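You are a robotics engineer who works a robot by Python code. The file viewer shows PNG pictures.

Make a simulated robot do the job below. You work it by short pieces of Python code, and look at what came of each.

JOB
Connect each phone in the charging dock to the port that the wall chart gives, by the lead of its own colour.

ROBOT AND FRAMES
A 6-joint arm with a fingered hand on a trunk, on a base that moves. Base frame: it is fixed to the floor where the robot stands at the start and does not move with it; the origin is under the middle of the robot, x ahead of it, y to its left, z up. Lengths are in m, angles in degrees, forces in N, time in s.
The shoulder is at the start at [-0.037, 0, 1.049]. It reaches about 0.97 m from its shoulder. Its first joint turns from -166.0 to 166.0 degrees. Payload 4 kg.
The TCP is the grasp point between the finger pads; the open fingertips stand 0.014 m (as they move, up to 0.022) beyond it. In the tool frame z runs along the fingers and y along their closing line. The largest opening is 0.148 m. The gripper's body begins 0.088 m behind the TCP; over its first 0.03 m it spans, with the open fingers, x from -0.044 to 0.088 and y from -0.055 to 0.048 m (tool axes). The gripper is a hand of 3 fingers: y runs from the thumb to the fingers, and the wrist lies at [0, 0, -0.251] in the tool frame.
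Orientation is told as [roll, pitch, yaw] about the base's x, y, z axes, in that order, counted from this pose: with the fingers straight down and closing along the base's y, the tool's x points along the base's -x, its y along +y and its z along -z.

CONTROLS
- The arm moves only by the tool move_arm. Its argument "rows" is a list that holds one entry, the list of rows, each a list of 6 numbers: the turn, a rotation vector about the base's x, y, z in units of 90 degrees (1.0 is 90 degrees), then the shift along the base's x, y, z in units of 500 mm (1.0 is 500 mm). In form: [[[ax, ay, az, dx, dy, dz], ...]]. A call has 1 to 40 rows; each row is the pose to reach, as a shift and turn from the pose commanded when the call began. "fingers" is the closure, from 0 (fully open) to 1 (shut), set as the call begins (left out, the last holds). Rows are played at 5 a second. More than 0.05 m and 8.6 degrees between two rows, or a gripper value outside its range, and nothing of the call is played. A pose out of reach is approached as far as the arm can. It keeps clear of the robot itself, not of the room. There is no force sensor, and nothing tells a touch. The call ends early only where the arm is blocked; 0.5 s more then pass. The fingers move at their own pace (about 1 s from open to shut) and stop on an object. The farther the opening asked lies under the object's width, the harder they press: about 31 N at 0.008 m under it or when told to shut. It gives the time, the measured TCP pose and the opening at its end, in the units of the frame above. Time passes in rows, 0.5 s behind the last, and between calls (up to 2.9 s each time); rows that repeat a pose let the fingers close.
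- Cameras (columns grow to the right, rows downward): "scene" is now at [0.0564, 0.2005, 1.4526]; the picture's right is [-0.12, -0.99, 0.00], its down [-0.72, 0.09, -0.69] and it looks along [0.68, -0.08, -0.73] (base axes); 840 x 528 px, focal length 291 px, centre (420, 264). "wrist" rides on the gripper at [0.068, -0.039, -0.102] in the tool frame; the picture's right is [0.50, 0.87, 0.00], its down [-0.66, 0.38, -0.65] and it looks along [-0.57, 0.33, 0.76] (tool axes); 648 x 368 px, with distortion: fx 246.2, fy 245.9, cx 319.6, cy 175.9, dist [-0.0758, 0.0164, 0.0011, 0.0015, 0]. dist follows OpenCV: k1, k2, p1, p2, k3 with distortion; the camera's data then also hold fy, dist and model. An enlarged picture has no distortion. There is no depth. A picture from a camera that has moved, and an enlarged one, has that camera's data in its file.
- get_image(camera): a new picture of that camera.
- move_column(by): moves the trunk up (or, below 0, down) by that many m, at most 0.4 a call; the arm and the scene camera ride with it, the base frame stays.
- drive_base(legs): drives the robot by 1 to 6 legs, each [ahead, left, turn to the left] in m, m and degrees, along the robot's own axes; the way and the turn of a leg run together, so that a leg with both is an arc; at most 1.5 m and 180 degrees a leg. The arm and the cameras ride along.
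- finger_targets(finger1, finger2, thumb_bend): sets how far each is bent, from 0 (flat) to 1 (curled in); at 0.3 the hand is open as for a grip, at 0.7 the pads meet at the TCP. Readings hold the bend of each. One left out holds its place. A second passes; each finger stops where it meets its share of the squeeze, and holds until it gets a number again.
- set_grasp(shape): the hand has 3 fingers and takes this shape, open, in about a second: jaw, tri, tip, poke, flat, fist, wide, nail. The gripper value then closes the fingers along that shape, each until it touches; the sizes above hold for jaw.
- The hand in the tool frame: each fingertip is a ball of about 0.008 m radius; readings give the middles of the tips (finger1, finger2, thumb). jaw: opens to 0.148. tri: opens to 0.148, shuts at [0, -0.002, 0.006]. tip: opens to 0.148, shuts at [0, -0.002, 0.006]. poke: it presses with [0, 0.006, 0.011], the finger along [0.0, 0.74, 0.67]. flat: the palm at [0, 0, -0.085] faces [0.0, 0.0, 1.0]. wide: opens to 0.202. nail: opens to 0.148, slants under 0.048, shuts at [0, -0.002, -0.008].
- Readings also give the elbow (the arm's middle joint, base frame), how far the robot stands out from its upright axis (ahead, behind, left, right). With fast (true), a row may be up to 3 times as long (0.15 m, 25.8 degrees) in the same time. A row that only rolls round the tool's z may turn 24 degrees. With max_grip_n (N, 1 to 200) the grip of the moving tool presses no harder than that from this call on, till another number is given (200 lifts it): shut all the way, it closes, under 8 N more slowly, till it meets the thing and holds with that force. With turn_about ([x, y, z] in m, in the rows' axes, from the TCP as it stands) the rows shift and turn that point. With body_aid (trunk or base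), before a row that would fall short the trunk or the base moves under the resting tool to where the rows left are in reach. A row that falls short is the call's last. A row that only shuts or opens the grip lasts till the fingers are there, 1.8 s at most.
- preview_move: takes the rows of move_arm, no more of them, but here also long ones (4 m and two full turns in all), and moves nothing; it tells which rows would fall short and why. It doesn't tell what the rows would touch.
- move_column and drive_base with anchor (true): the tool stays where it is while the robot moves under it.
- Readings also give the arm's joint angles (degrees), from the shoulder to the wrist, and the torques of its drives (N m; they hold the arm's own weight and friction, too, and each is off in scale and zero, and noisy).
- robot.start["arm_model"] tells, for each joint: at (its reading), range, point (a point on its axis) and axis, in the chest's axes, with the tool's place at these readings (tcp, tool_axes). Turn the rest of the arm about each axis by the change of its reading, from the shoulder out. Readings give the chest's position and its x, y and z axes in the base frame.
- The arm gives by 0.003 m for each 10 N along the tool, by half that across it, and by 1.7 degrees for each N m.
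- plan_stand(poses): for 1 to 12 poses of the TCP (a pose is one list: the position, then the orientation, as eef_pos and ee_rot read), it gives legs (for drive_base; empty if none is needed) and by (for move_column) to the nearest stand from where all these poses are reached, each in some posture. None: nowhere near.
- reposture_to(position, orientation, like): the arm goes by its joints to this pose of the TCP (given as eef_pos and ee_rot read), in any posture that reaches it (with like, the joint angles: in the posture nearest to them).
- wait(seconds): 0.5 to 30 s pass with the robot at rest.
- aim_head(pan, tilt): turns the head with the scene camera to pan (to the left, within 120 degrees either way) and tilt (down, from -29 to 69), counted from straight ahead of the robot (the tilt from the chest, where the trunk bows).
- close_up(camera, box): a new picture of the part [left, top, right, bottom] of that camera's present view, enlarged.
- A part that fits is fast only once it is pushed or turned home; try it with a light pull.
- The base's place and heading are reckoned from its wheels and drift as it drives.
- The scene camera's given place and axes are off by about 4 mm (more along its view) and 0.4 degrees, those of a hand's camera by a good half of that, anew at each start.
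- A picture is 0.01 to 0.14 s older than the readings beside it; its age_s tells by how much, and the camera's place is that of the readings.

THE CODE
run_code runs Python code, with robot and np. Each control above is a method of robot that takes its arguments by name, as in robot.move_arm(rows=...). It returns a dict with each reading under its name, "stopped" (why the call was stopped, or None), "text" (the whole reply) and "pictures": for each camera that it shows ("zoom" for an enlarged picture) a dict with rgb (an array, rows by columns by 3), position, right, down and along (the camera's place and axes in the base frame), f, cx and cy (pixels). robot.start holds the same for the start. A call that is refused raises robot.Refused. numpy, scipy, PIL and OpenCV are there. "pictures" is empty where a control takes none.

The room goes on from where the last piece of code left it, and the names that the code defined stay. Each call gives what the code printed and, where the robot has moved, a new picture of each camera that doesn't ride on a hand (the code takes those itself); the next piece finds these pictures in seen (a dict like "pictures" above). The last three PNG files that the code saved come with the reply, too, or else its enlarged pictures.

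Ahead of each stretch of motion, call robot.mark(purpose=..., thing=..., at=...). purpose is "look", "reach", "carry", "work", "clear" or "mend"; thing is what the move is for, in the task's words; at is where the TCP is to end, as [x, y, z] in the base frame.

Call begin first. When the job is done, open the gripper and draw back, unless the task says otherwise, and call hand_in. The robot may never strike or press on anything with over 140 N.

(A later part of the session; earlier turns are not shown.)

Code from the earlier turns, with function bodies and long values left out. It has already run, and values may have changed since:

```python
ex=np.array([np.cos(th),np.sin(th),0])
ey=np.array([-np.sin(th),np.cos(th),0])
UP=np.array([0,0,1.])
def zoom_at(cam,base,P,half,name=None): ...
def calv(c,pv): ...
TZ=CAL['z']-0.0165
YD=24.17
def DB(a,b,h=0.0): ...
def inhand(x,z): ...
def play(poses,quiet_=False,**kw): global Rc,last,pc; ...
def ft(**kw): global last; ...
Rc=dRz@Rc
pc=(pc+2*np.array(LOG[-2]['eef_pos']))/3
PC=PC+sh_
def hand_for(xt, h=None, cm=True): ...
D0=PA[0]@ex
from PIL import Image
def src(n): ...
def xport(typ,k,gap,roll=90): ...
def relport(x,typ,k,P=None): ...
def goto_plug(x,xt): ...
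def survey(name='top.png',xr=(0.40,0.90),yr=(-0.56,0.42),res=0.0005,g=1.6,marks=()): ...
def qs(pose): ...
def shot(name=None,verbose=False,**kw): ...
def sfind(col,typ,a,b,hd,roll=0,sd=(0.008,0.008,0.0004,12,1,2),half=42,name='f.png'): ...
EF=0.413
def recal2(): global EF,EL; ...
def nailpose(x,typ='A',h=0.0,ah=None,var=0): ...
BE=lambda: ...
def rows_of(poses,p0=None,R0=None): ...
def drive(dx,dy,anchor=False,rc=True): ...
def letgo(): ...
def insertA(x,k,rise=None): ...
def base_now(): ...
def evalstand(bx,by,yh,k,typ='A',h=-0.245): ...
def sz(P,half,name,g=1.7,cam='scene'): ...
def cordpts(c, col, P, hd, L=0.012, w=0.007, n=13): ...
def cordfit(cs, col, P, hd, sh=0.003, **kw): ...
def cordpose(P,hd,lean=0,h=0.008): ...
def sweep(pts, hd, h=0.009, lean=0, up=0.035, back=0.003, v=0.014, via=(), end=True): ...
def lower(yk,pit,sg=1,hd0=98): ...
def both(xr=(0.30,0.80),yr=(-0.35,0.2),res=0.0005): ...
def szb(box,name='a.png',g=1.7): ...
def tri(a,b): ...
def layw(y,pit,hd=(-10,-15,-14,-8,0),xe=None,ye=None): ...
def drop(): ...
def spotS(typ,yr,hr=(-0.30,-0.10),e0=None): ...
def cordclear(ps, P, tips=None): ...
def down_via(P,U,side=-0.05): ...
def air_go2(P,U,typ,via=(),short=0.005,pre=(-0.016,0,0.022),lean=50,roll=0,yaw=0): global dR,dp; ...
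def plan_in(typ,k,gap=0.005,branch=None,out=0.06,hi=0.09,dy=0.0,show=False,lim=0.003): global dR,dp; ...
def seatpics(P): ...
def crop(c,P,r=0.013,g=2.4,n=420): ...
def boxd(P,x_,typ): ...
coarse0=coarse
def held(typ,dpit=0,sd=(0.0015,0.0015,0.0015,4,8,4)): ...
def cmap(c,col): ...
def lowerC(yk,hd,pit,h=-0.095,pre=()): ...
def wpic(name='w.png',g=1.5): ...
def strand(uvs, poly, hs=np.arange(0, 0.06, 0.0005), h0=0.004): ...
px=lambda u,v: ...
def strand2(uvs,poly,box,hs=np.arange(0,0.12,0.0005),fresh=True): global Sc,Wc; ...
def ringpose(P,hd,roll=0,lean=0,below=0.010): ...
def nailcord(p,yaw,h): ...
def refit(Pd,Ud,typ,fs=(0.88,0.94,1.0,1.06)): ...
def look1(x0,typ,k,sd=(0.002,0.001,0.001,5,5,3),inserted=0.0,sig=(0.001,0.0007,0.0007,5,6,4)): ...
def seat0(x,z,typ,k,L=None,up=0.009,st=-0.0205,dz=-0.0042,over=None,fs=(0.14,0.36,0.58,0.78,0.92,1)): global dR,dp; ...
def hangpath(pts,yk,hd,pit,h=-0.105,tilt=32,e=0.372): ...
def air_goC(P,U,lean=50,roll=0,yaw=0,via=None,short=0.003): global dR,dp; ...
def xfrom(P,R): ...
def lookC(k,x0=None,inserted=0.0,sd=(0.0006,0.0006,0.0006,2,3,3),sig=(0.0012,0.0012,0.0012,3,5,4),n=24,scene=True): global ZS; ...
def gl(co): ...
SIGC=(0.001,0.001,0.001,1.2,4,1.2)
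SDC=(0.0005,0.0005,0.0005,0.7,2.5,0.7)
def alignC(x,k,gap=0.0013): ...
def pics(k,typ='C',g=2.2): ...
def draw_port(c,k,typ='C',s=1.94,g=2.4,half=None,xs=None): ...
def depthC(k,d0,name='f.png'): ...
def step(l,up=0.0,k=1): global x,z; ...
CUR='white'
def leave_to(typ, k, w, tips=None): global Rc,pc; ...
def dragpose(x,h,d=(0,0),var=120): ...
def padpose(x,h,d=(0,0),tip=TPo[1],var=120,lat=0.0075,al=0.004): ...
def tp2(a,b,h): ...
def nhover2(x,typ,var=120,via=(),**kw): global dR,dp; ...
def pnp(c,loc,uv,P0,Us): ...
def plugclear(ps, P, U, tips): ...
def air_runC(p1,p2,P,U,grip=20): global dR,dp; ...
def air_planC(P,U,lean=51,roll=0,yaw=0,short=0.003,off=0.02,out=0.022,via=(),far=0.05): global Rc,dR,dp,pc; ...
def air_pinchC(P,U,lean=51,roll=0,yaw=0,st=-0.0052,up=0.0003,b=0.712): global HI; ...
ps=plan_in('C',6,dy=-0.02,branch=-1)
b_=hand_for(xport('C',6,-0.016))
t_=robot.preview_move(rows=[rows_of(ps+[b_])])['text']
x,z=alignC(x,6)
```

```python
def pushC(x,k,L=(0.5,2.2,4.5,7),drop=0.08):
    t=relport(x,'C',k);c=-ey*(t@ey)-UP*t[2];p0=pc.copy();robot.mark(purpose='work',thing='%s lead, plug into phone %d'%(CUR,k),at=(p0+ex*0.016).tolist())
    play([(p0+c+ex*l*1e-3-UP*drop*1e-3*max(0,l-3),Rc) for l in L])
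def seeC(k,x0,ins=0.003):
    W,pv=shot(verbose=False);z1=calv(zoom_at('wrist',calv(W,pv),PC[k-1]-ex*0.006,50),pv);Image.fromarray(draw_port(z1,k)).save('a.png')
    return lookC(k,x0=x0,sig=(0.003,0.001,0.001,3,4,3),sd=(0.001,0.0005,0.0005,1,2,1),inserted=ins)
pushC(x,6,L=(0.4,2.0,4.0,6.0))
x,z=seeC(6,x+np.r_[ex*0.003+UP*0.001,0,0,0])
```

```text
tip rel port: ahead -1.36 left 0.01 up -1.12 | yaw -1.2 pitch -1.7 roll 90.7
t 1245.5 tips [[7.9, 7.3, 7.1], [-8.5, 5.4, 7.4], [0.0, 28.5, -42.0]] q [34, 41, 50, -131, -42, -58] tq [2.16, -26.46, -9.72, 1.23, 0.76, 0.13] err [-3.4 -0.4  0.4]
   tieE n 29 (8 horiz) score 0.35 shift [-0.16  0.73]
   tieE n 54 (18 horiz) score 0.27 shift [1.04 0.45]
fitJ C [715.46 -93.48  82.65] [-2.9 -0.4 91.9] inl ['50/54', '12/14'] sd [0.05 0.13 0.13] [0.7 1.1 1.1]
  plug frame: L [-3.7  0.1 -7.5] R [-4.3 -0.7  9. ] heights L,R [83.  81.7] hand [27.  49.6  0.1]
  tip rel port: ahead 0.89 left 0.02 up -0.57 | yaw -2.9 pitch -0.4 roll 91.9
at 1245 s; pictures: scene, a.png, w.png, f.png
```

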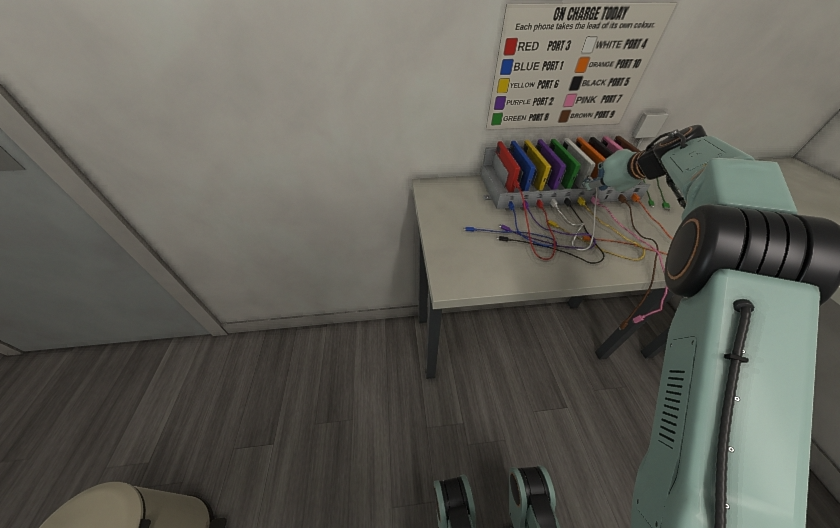

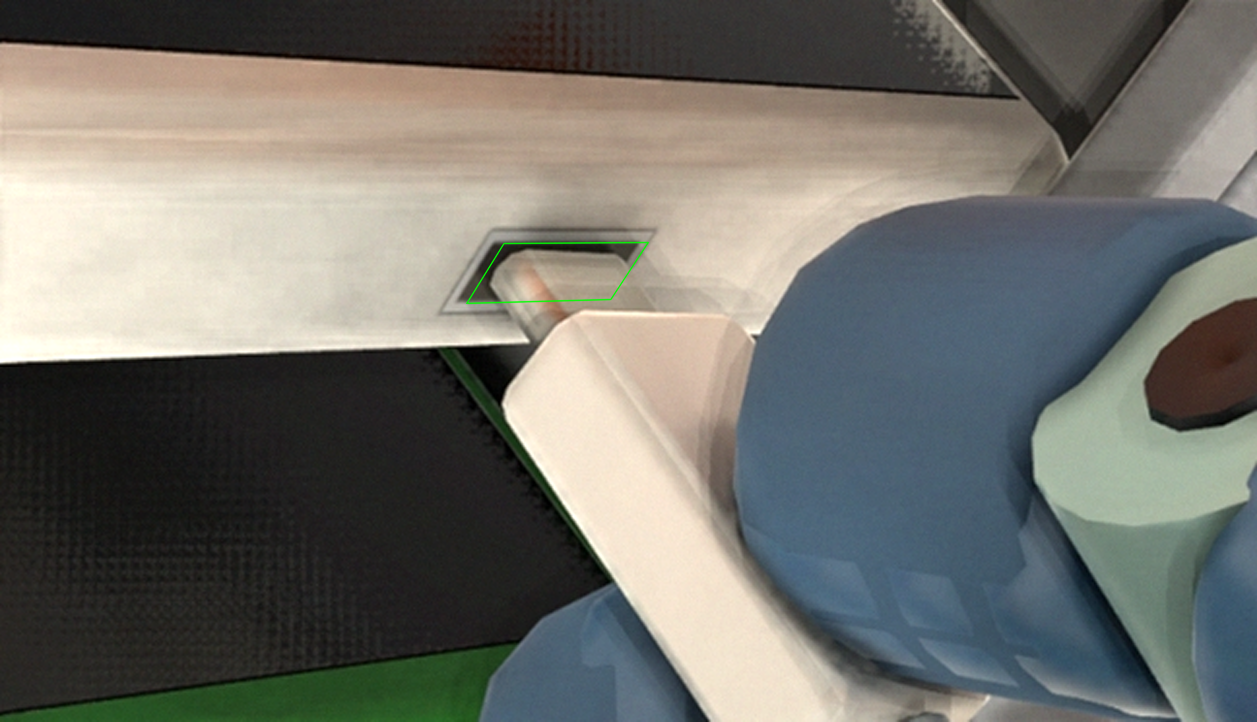

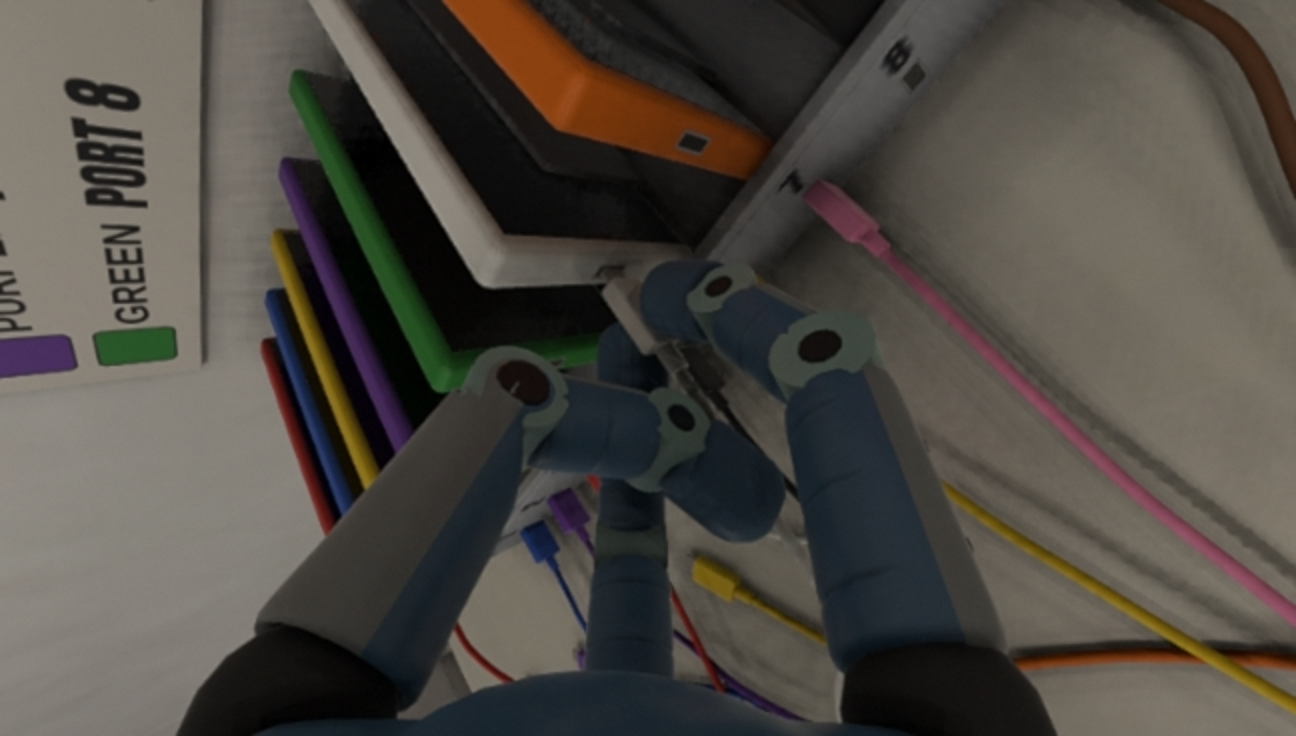

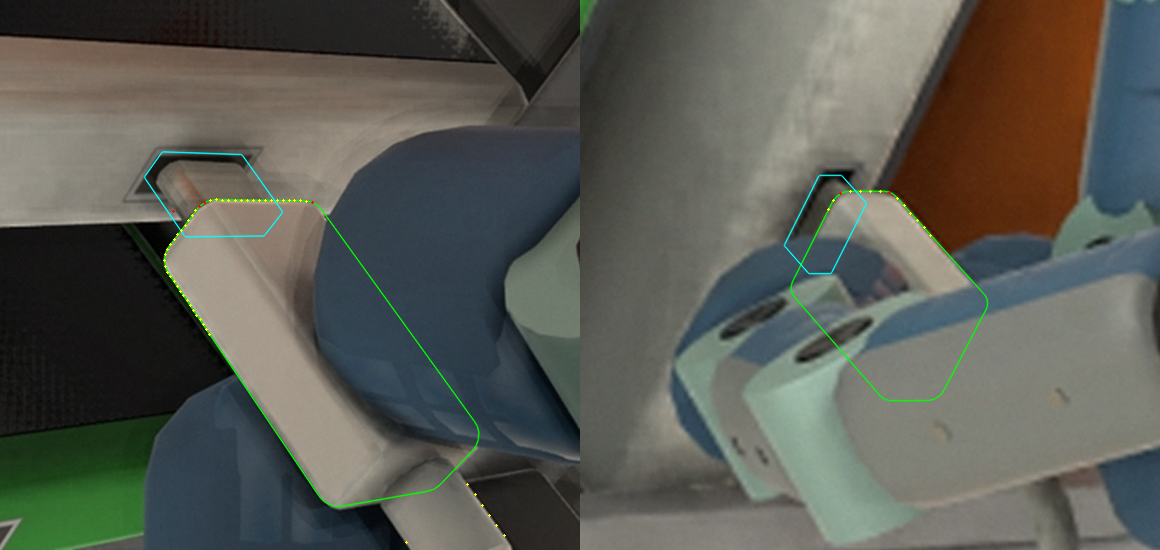

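```python
play([(pc+ex*0.001+UP*0.0005,Rc),(pc+ex*0.003+UP*0.0005,Rc),(pc+ex*0.005+UP*0.0004,Rc)])
x,z=seeC(6,x+np.r_[ex*0.002,0,0,0])
```

```text
t 1246.3 tips [[7.3, 8.6, 7.7], [-9.2, 8.0, 7.4], [0.0, 28.5, -42.0]] q [34, 42, 48, -133, -42, -56] tq [-0.37, -26.01, -10.53, 1.83, 1.23, 0.13] err [-5.3 -1.9  1.2]
   tieE n 26 (9 horiz) score 0.34 shift [-1.01  1.37]
   tieE n 42 (18 horiz) score 0.35 shift [0.19 0.43]
fitJ C [717.43 -93.08  83.  ] [-4.  -0.1 91.4] inl ['47/53', '6/13'] sd [0.05 0.15 0.16] [0.8 1.3 1.3]
  plug frame: L [-4.7  1.  -6.9] R [-3.6  0.7  9.6] heights L,R [84.2 83.5] hand [26.8 49.6  0.2]
  tip rel port: ahead 2.84 left 0.07 up -0.14 | yaw -4.0 pitch -0.1 roll 91.4
at 1246 s; pictures: scene, a.png, w.png, f.png
```

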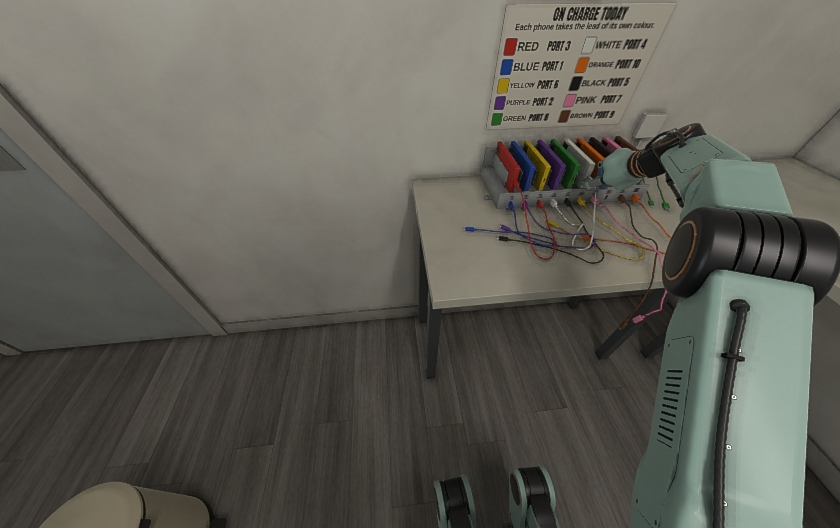

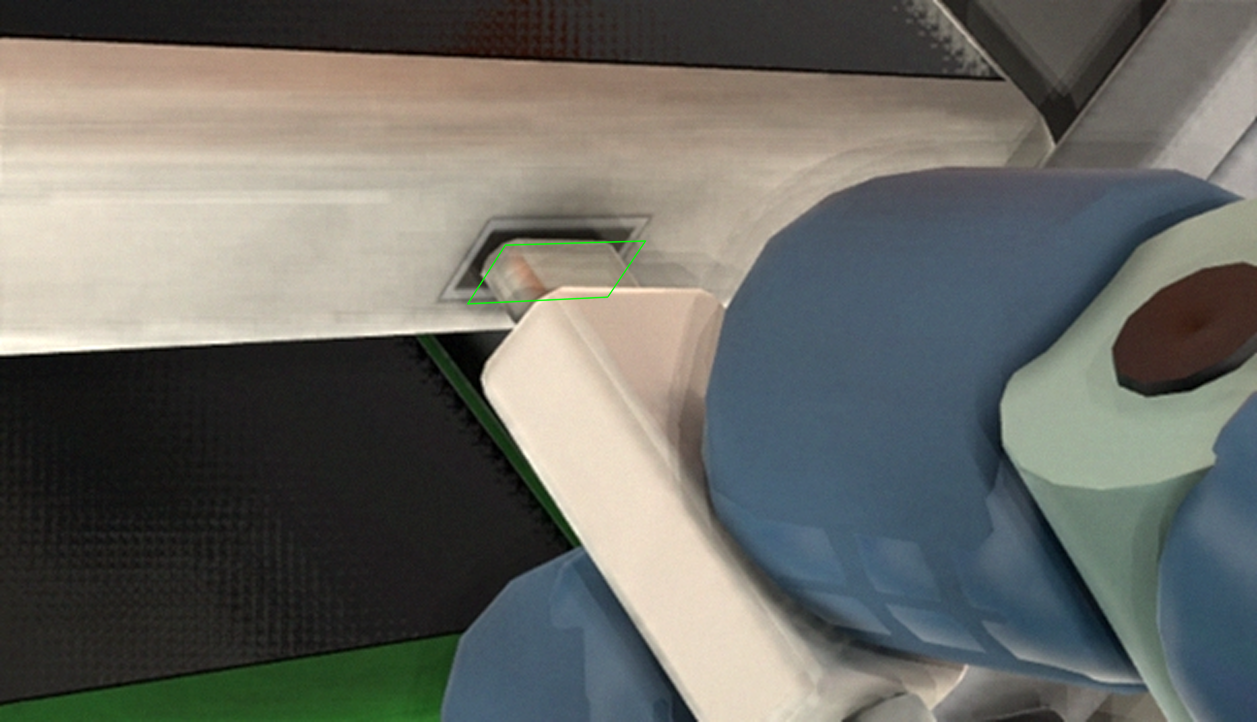

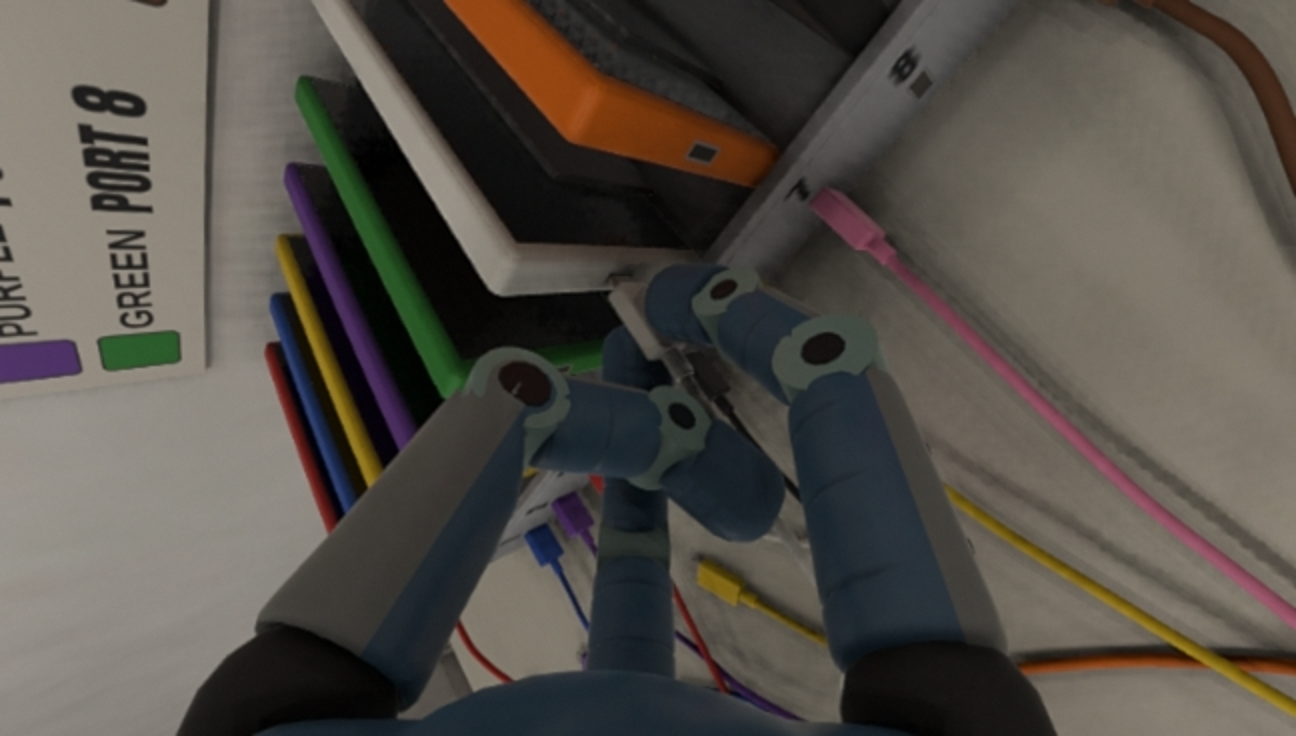

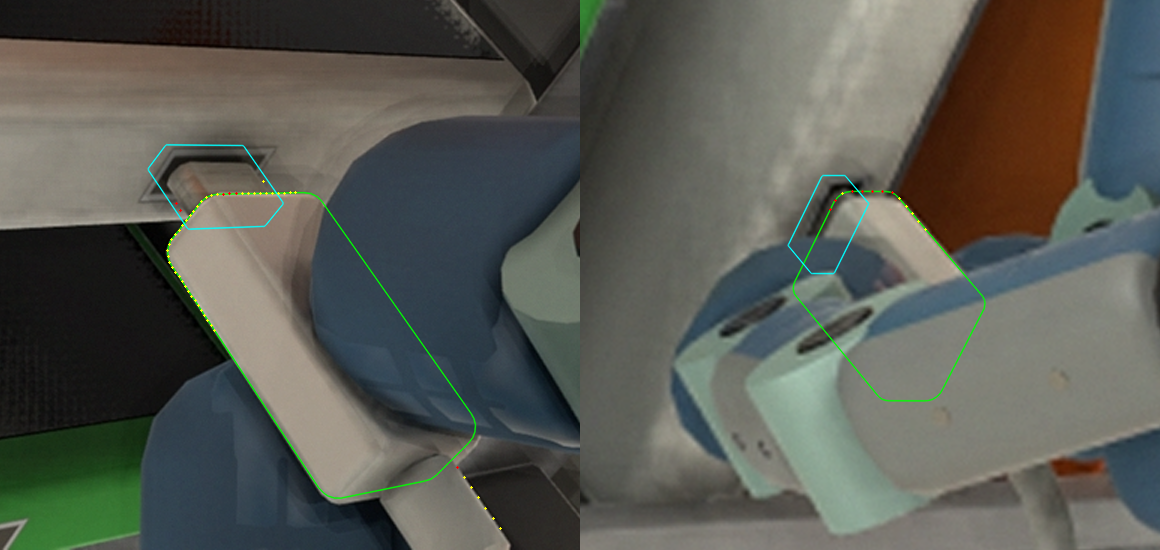

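```python
play([(pc-ey*0.0012,Rc),(pc-ey*0.0013+ex*0.001,Rc),(pc-ey*0.0013+ex*0.002,Rc)])
x,z=seeC(6,x+np.r_[ex*0.002,2,0,0])
```

```text
t 1247.1 tips [[7.3, 8.6, 7.7], [-9.2, 8.0, 7.4], [0.0, 28.5, -42.0]] q [34, 43, 46, -133, -43, -55] tq [0.83, -26.67, -10.52, 1.63, 1.11, 0.14] err [-3.6 -0.9  1.1]
   tieE: too few edges
   tieE n 36 (12 horiz) score 0.30 shift [-0.23 -0.07]
fitJ C [720.56 -94.42  82.6 ] [-1.4  0.7 92.5] inl ['18/46', '6/6'] sd [0.25 0.35 0.41] [1.6 2.4 2.7]
  plug frame: L [-2.3  2.1 -6.2] R [-2.   2.3 10.3] heights L,R [85.  84.4] hand [26.9 49.5 -0.4]
  tip rel port: ahead 6.01 left -0.49 up -0.30 | yaw -1.4 pitch 0.7 roll 92.5
at 1247 s; pictures: scene, a.png, w.png, f.png
```

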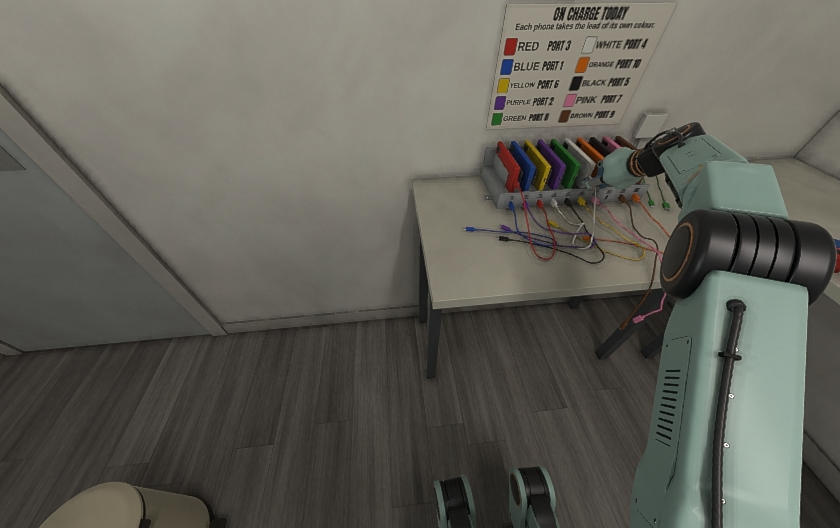

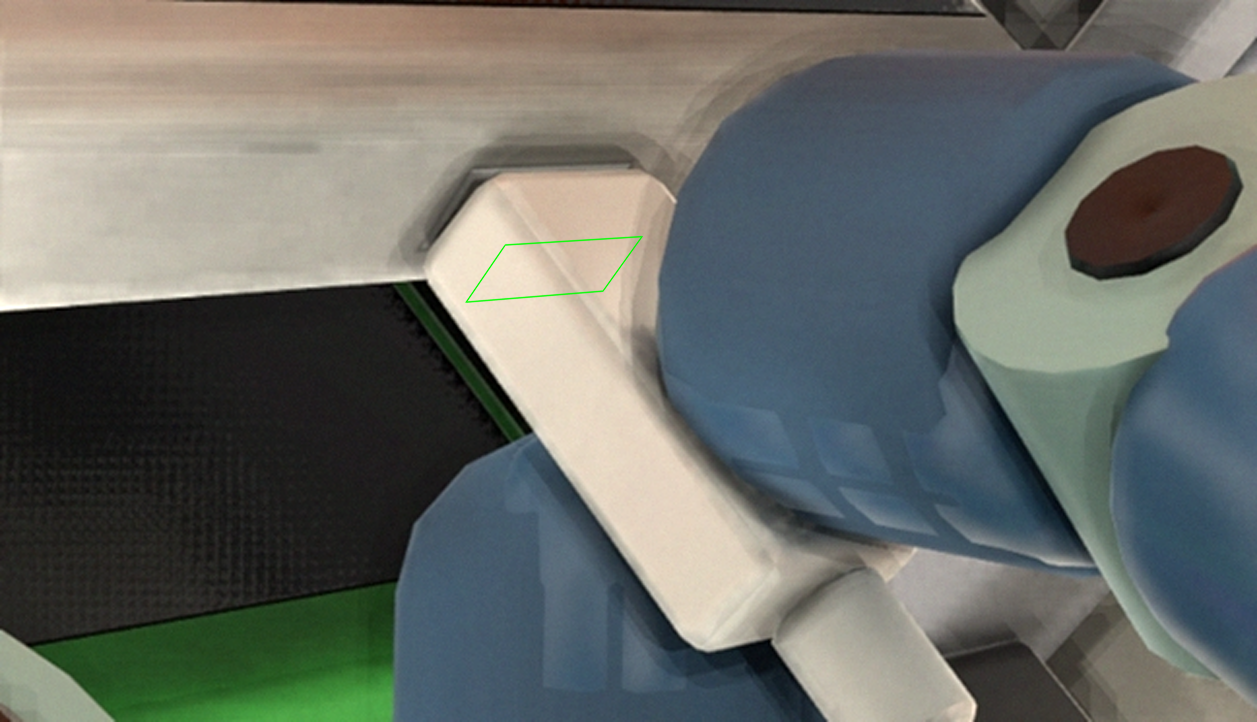

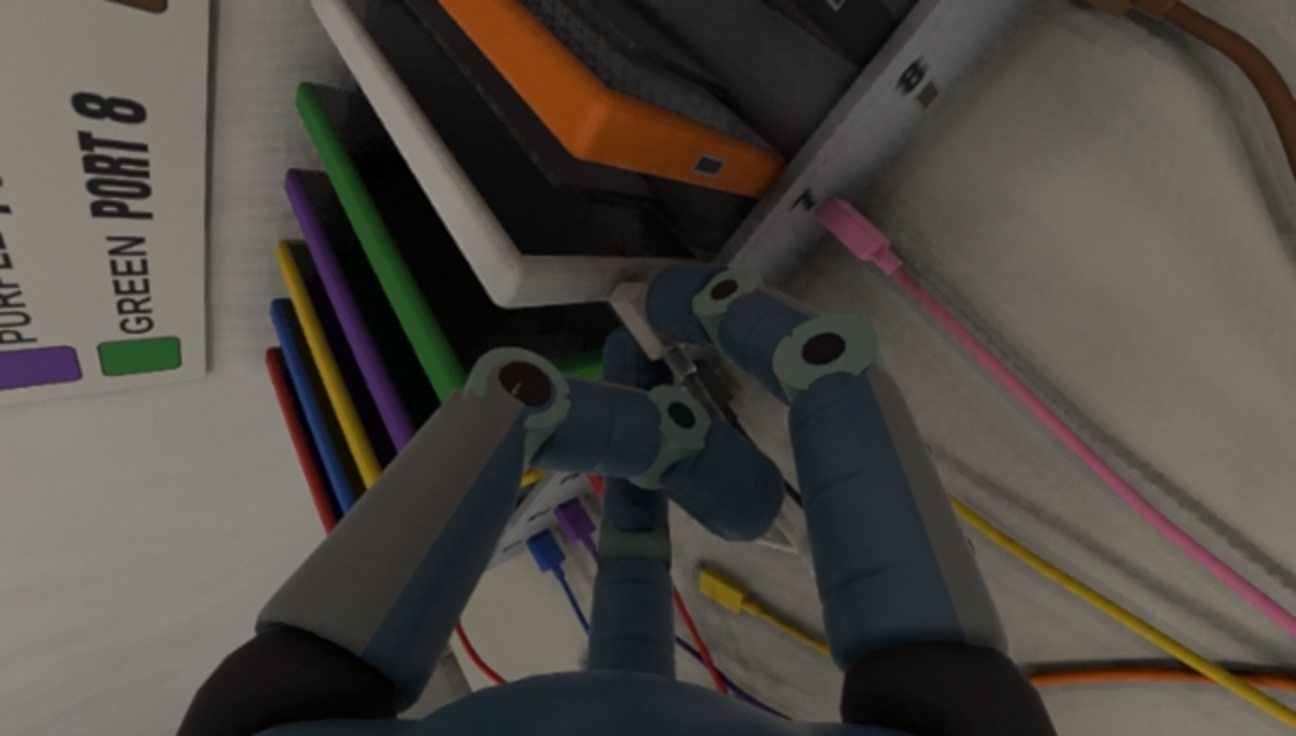

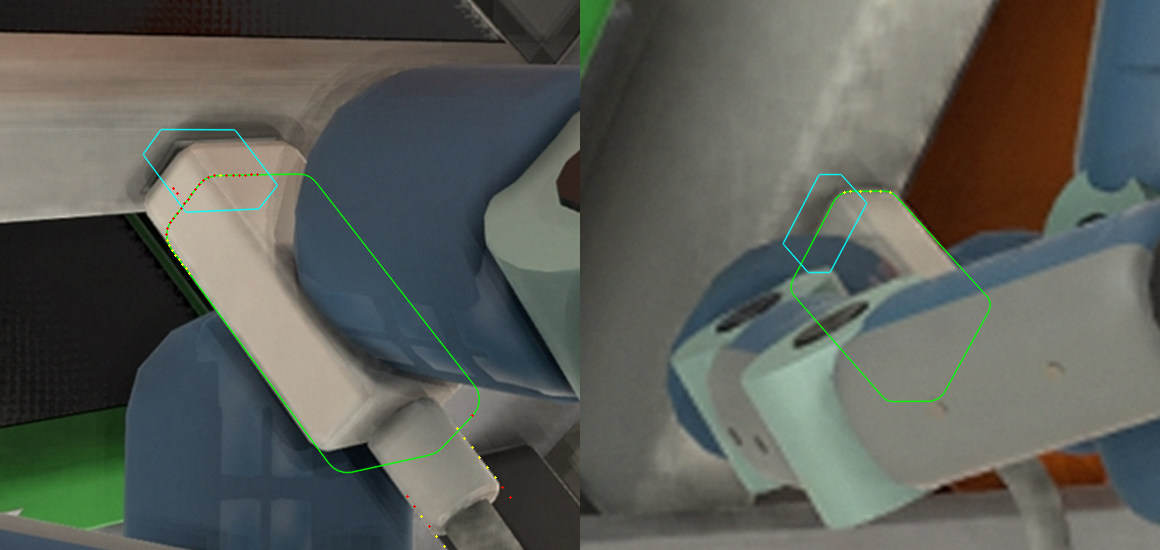

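```python
def rawC(name='a.png',box=(280,120,350,190)):
    z_=robot.close_up(camera='wrist',box=list(box))['pictures']['zoom'];im=np.clip(z_['rgb']*1.7,0,255).astype(np.uint8);Image.fromarray(im).save(name);return im
i0=rawC()
play([(pc+ex*0.0015-UP*0.0001,Rc),(pc+ex*0.003-UP*0.0002,Rc)])
i1=rawC();Image.fromarray(np.hstack([i0,i1])).save('a.png')
```

```text
t 1247.8 tips [[7.3, 8.6, 7.7], [-9.2, 8.0, 7.4], [0.0, 28.5, -42.0]] q [34, 43, 46, -134, -43, -55] tq [-0.56, -26.74, -9.7, 1.9, 1.29, 0.06] err [-5.6 -1.5  2. ]
at 1248 s; pictures: scene, a.png
```

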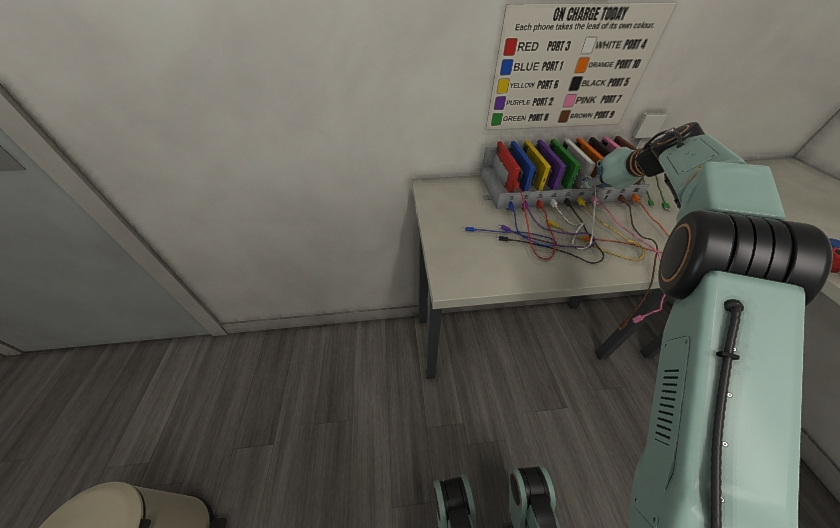

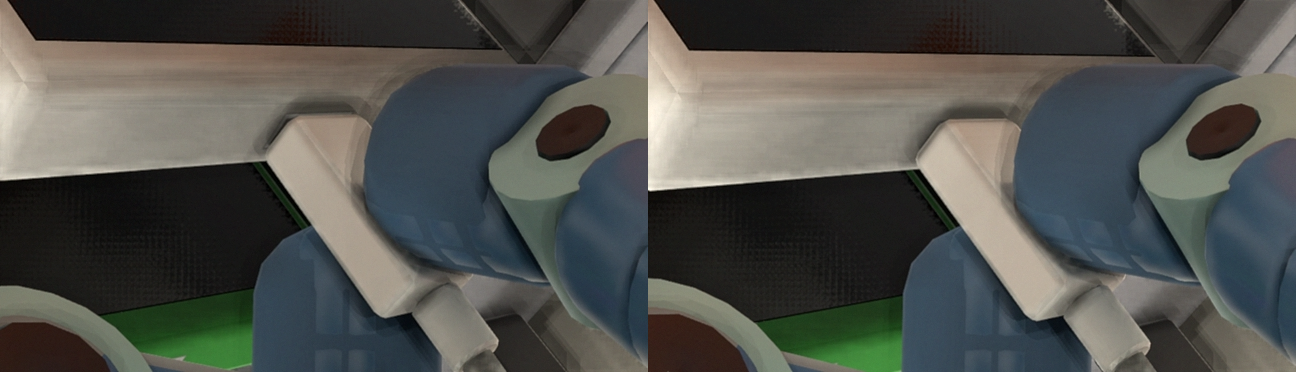

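```python
play([(pc+ex*0.002-UP*0.0002,Rc)]*2)
i2=rawC();Image.fromarray(np.hstack([i1,i2])[:,:]).resize((1944,558),Image.BICUBIC).save('a.png')
```

```text
t 1248.3 tips [[7.8, 10.4, 7.1], [-8.9, 8.8, 7.1], [0.0, 28.5, -42.0]] q [34, 44, 44, -134, -44, -54] tq [-1.55, -26.08, -10.72, 2.08, 1.46, 0.14] err [-6.5 -3.   2. ]
at 1248 s; pictures: scene, a.png
```

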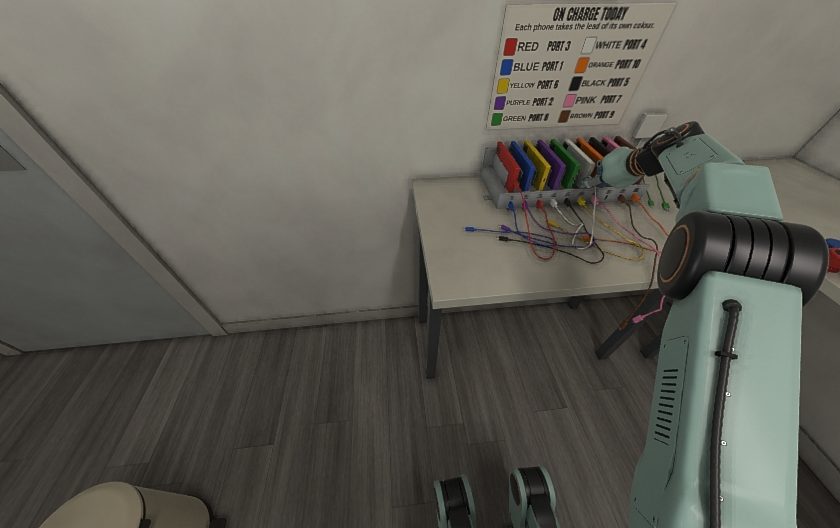

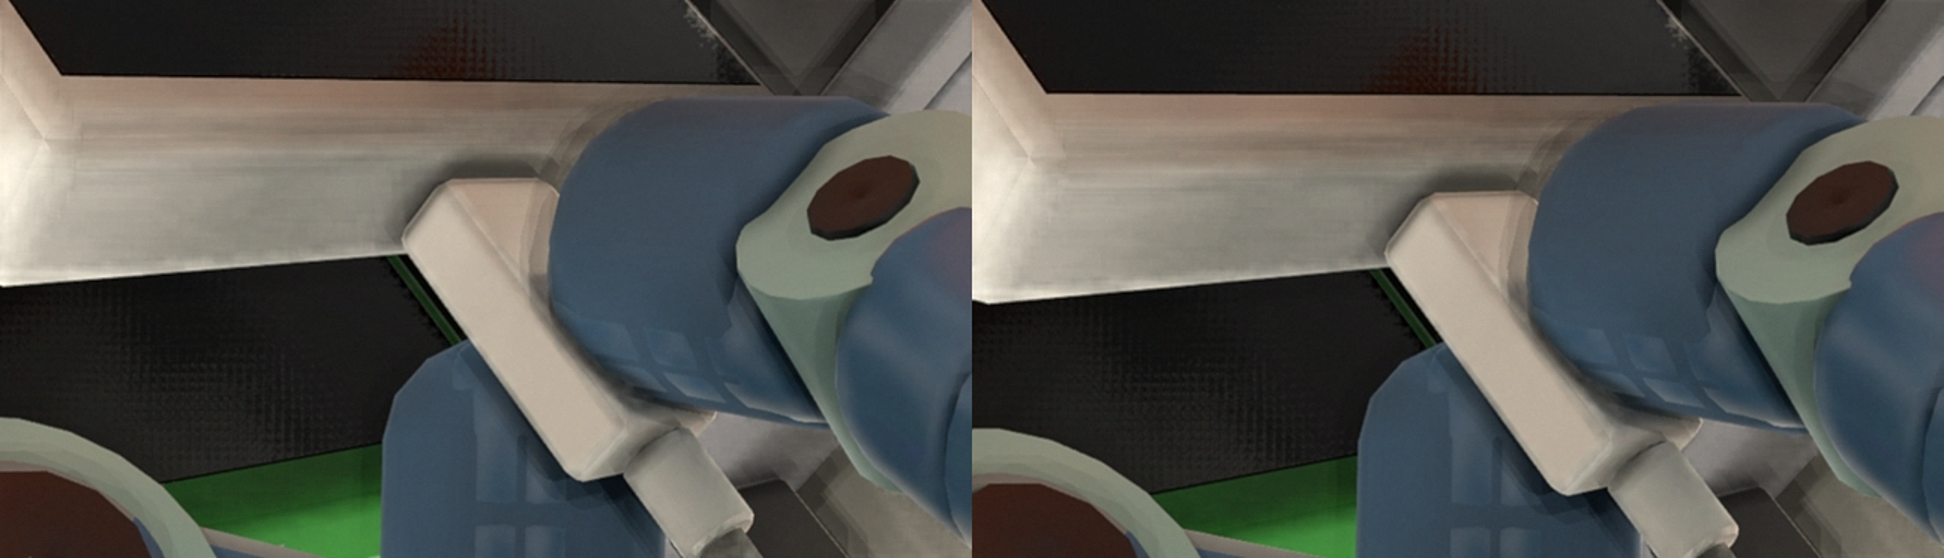

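```python
def release(k,back=0.0085):
    global x,z
    robot.mark(purpose='clear',thing='%s lead, phone plug'%CUR,at=(pc-ex*0.034+UP*0.024).tolist())
    play([(pc-ex*back*0.5,Rc),(pc-ex*back,Rc)]);ft(finger1=0.655,finger2=0.655);return rawC('b.png')
release(6)
CUR='blue';coarse=coarse0
xb=sfind('blue','C',0.643,0.252,80)
im=survey('top.png',xr=(0.42,0.76),yr=(-0.2,0.36),res=0.0004)
dp,dR=np.array([0,0,0.0003]),np.eye(3)
P_,R_=nailpose(xb,'C',h=0.07,var=120)
ps=leave_to('C',6,[DB(0.60,0.03,0.14),(P_-ey*0.08,R_)])
for p_,R2_ in ps[::2]: print(np.round(BE()@(p_-[0,0,TZ])*1e3),np.round(BE()@R2_[:,2],2))
```

```text
t 1249.1 tips [[8.5, 8.5, 6.0], [-9.4, 6.0, 7.5], [0.0, 28.5, -42.0]] q [34, 42, 48, -132, -42, -56] tq [3.33, -26.86, -8.19, 0.74, 0.39, 0.12] err [-2.   1.3 -1.6]
t 1250.3 bend [0.65, 0.65, 0.99] tips [[14.0, 8.8, 5.1], [-14.7, 8.7, 5.9], [0.0, 28.6, -39.6]] 
fit C [0.4623 0.5117 0.8022] [103.6  -0.6   1.6] inl 100/123 sc 64 sd [0.36 0.1  0.3 ] [1.3 1.  1. ] | others [(62, 2), (61, 2)]
blue C [642.3 250.8   3.   77.   -0.6   1.6]
Traceback (most recent call last):
  File "code672", line 11, in <module>
    ps=leave_to('C',6,[DB(0.60,0.03,0.14),(P_-ey*0.08,R_)])
  File "code634", line 6, in leave_to
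    try: p2=go(w,dry=True,tips=np.array(last['fingertips']) if tips is None else tips)
            ~~^^^^^^^^^^^^^^^^^^^^^^^^^^^^^^^^^^^^^^^^^^^^^^^^^^^^^^^^^^^^^^^^^^^^^^^^
  File "code424", line 15, in go
    if len(x_)==2: q=best_q(x_,q);L.append((x_[0],x_[1],q))
                     ~~~~~~^^^^^^
  File "code295", line 12, in best_q
    if not o: raise ValueError('no ik')
              ^^^^^^^^^^^^^^^^^^^^^^^^^
ValueError: no ik
at 1250 s; pictures: scene, b.png, f.png, top.png
```

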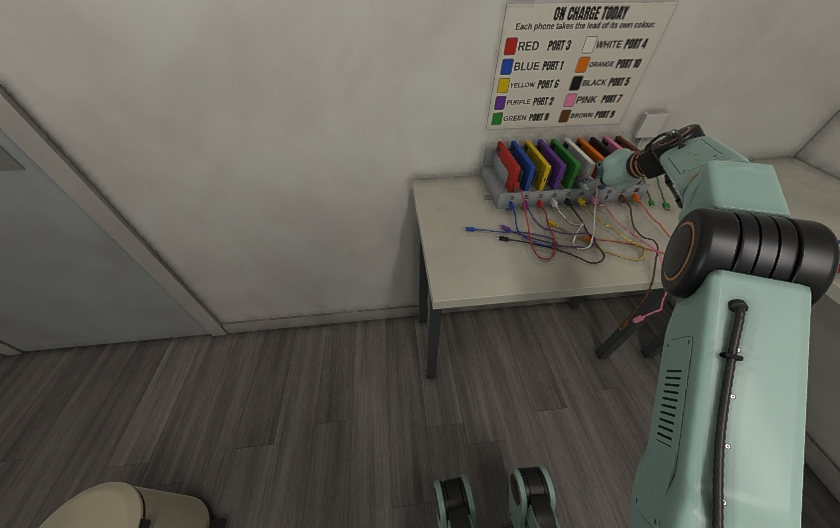

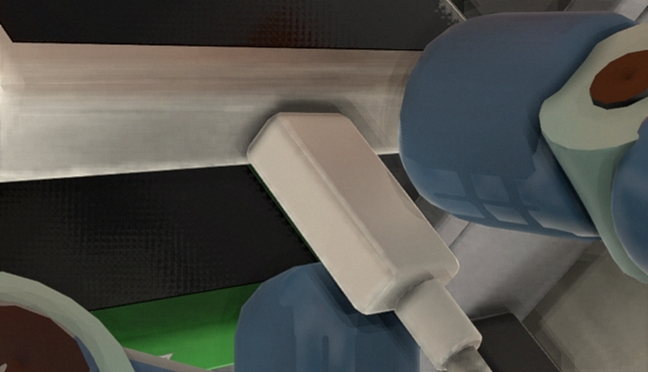

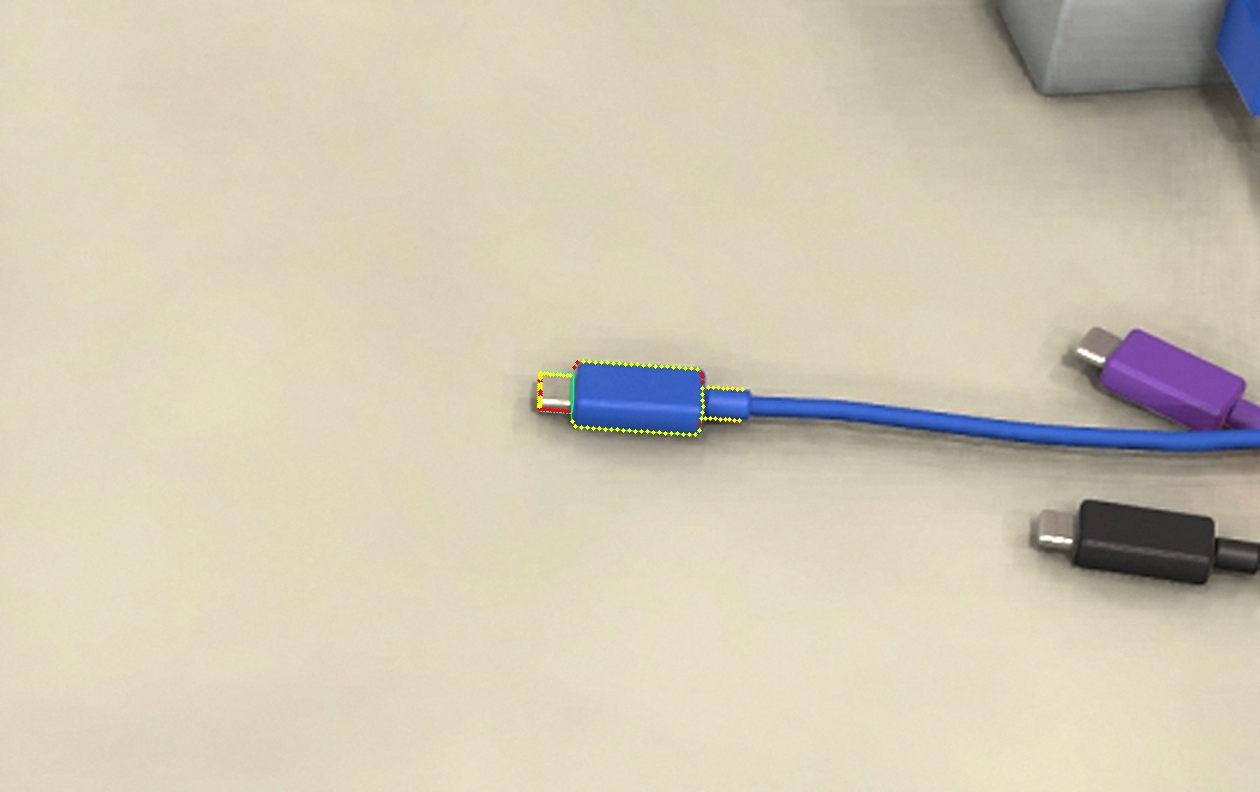

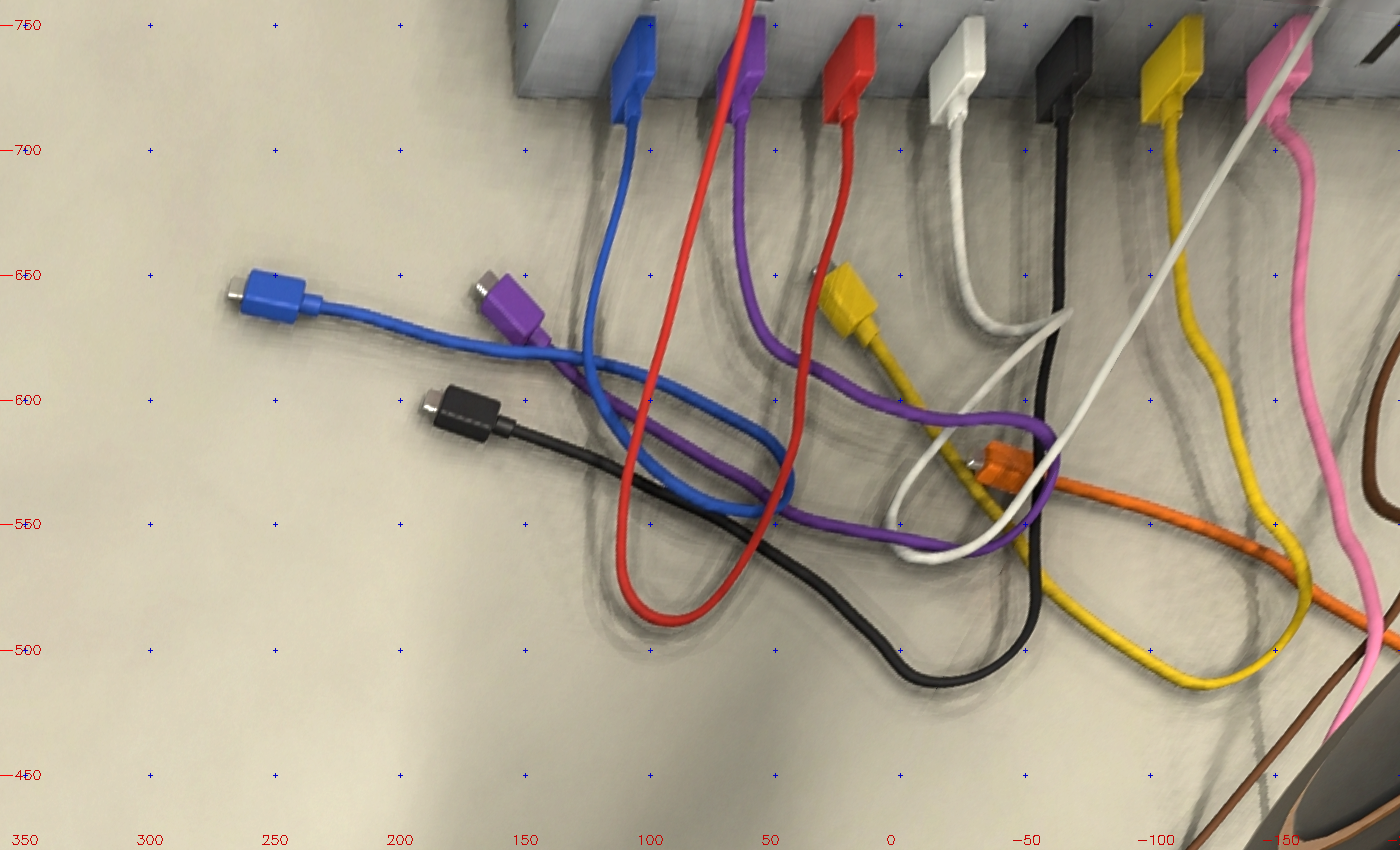

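```python
for sh in (0,0.08):
    for h in (0,0.017,0.035,0.05):
        P_,R_=nailpose(xb,'C',h=h,var=120);print(sh,h,qs((P_-ey*sh,R_)))
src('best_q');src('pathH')
```

```text
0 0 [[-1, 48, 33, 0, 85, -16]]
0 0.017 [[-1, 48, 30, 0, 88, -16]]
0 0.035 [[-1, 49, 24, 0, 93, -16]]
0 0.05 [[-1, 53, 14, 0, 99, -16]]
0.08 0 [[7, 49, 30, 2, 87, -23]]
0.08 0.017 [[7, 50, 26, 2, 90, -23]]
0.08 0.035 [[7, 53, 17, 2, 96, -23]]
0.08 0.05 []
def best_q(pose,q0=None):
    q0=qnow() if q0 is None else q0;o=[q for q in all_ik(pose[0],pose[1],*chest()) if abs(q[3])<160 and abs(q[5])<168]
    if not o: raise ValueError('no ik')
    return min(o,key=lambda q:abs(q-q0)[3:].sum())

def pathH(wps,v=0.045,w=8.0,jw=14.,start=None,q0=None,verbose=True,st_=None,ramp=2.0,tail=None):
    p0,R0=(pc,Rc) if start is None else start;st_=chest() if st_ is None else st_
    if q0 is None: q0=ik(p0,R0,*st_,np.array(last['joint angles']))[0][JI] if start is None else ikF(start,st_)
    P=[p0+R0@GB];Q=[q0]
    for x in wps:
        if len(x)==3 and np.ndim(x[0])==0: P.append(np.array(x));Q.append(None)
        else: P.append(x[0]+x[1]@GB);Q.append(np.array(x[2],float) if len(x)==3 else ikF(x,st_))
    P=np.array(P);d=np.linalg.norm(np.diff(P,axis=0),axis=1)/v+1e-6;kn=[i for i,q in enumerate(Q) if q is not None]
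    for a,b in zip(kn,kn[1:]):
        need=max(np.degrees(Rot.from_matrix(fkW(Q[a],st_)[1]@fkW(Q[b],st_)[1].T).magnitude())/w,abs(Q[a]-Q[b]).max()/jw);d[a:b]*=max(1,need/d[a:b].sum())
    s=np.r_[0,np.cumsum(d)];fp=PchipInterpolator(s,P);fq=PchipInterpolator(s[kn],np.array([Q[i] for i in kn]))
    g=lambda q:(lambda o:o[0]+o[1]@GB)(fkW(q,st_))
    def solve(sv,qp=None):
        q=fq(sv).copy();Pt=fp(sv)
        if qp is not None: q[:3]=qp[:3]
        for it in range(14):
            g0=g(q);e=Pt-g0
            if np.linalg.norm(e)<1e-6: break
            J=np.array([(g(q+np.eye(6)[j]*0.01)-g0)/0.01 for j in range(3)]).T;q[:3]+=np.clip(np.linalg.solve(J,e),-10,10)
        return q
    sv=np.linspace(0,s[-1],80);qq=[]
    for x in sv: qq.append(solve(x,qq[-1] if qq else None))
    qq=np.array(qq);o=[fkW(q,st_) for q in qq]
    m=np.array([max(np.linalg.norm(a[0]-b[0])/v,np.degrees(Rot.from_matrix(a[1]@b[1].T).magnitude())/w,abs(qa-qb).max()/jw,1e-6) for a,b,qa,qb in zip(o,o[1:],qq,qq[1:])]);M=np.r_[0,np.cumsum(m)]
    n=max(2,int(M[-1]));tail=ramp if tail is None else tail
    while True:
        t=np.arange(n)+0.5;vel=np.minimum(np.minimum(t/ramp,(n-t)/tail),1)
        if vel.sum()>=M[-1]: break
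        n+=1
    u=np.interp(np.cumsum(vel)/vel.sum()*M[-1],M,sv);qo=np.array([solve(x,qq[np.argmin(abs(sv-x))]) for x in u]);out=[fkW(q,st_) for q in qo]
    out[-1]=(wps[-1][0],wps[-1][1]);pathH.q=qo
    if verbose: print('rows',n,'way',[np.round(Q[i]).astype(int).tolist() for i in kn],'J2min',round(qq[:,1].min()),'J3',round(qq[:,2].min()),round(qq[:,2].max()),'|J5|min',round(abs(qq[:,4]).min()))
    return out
at 1250 s; pictures: none, as the robot has not moved
```

```python
P_,R_=nailpose(xb,'C',h=0.055,var=120)
ps=leave_to('C',6,[DB(0.59,0.03,0.15),(P_-ex*0.025,R_)])
for p_,R2_ in ps[::2]: print(np.round(BE()@(p_-[0,0,TZ])*1e3),np.round(BE()@R2_[:,2],2))
```

```text
rows 24 way [[36, 37, 54, -130, -43, -59], [-1, 39, 41, 0, 86, -16]] J2min 5 J3 41 104 |J5|min 0
clearance all > 12 mm
Traceback (most recent call last):
  File "code674", line 2, in <module>
    ps=leave_to('C',6,[DB(0.59,0.03,0.15),(P_-ex*0.025,R_)])
  File "code634", line 6, in leave_to
    try: p2=go(w,dry=True,tips=np.array(last['fingertips']) if tips is None else tips)
            ~~^^^^^^^^^^^^^^^^^^^^^^^^^^^^^^^^^^^^^^^^^^^^^^^^^^^^^^^^^^^^^^^^^^^^^^^^
  File "code424", line 23, in go
    if 'every row' not in t_: raise RuntimeError('preview: '+t_[:400])
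                              ^^^^^^^^^^^^^^^^^^^^^^^^^^^^^^^^^^^^^^^^
RuntimeError: preview: would fall short: row 9, 10, 11, 12, 13, 14, 15, 16, 17, 18, 19, 20, 21, 22, 23, 24 (row 9: the arm can't take that pose from this posture; short by 0.014 m and 6.0 degrees; another posture of the arm reaches the last pose; with body_aid the robot looks for a place from which the rows are in reach)
fingertips at the last pose, as now bent (base frame): [[0.457, 0.537, 0.824], [0.477, 0.516, 0.824]
at 1250 s; pictures: scene
```

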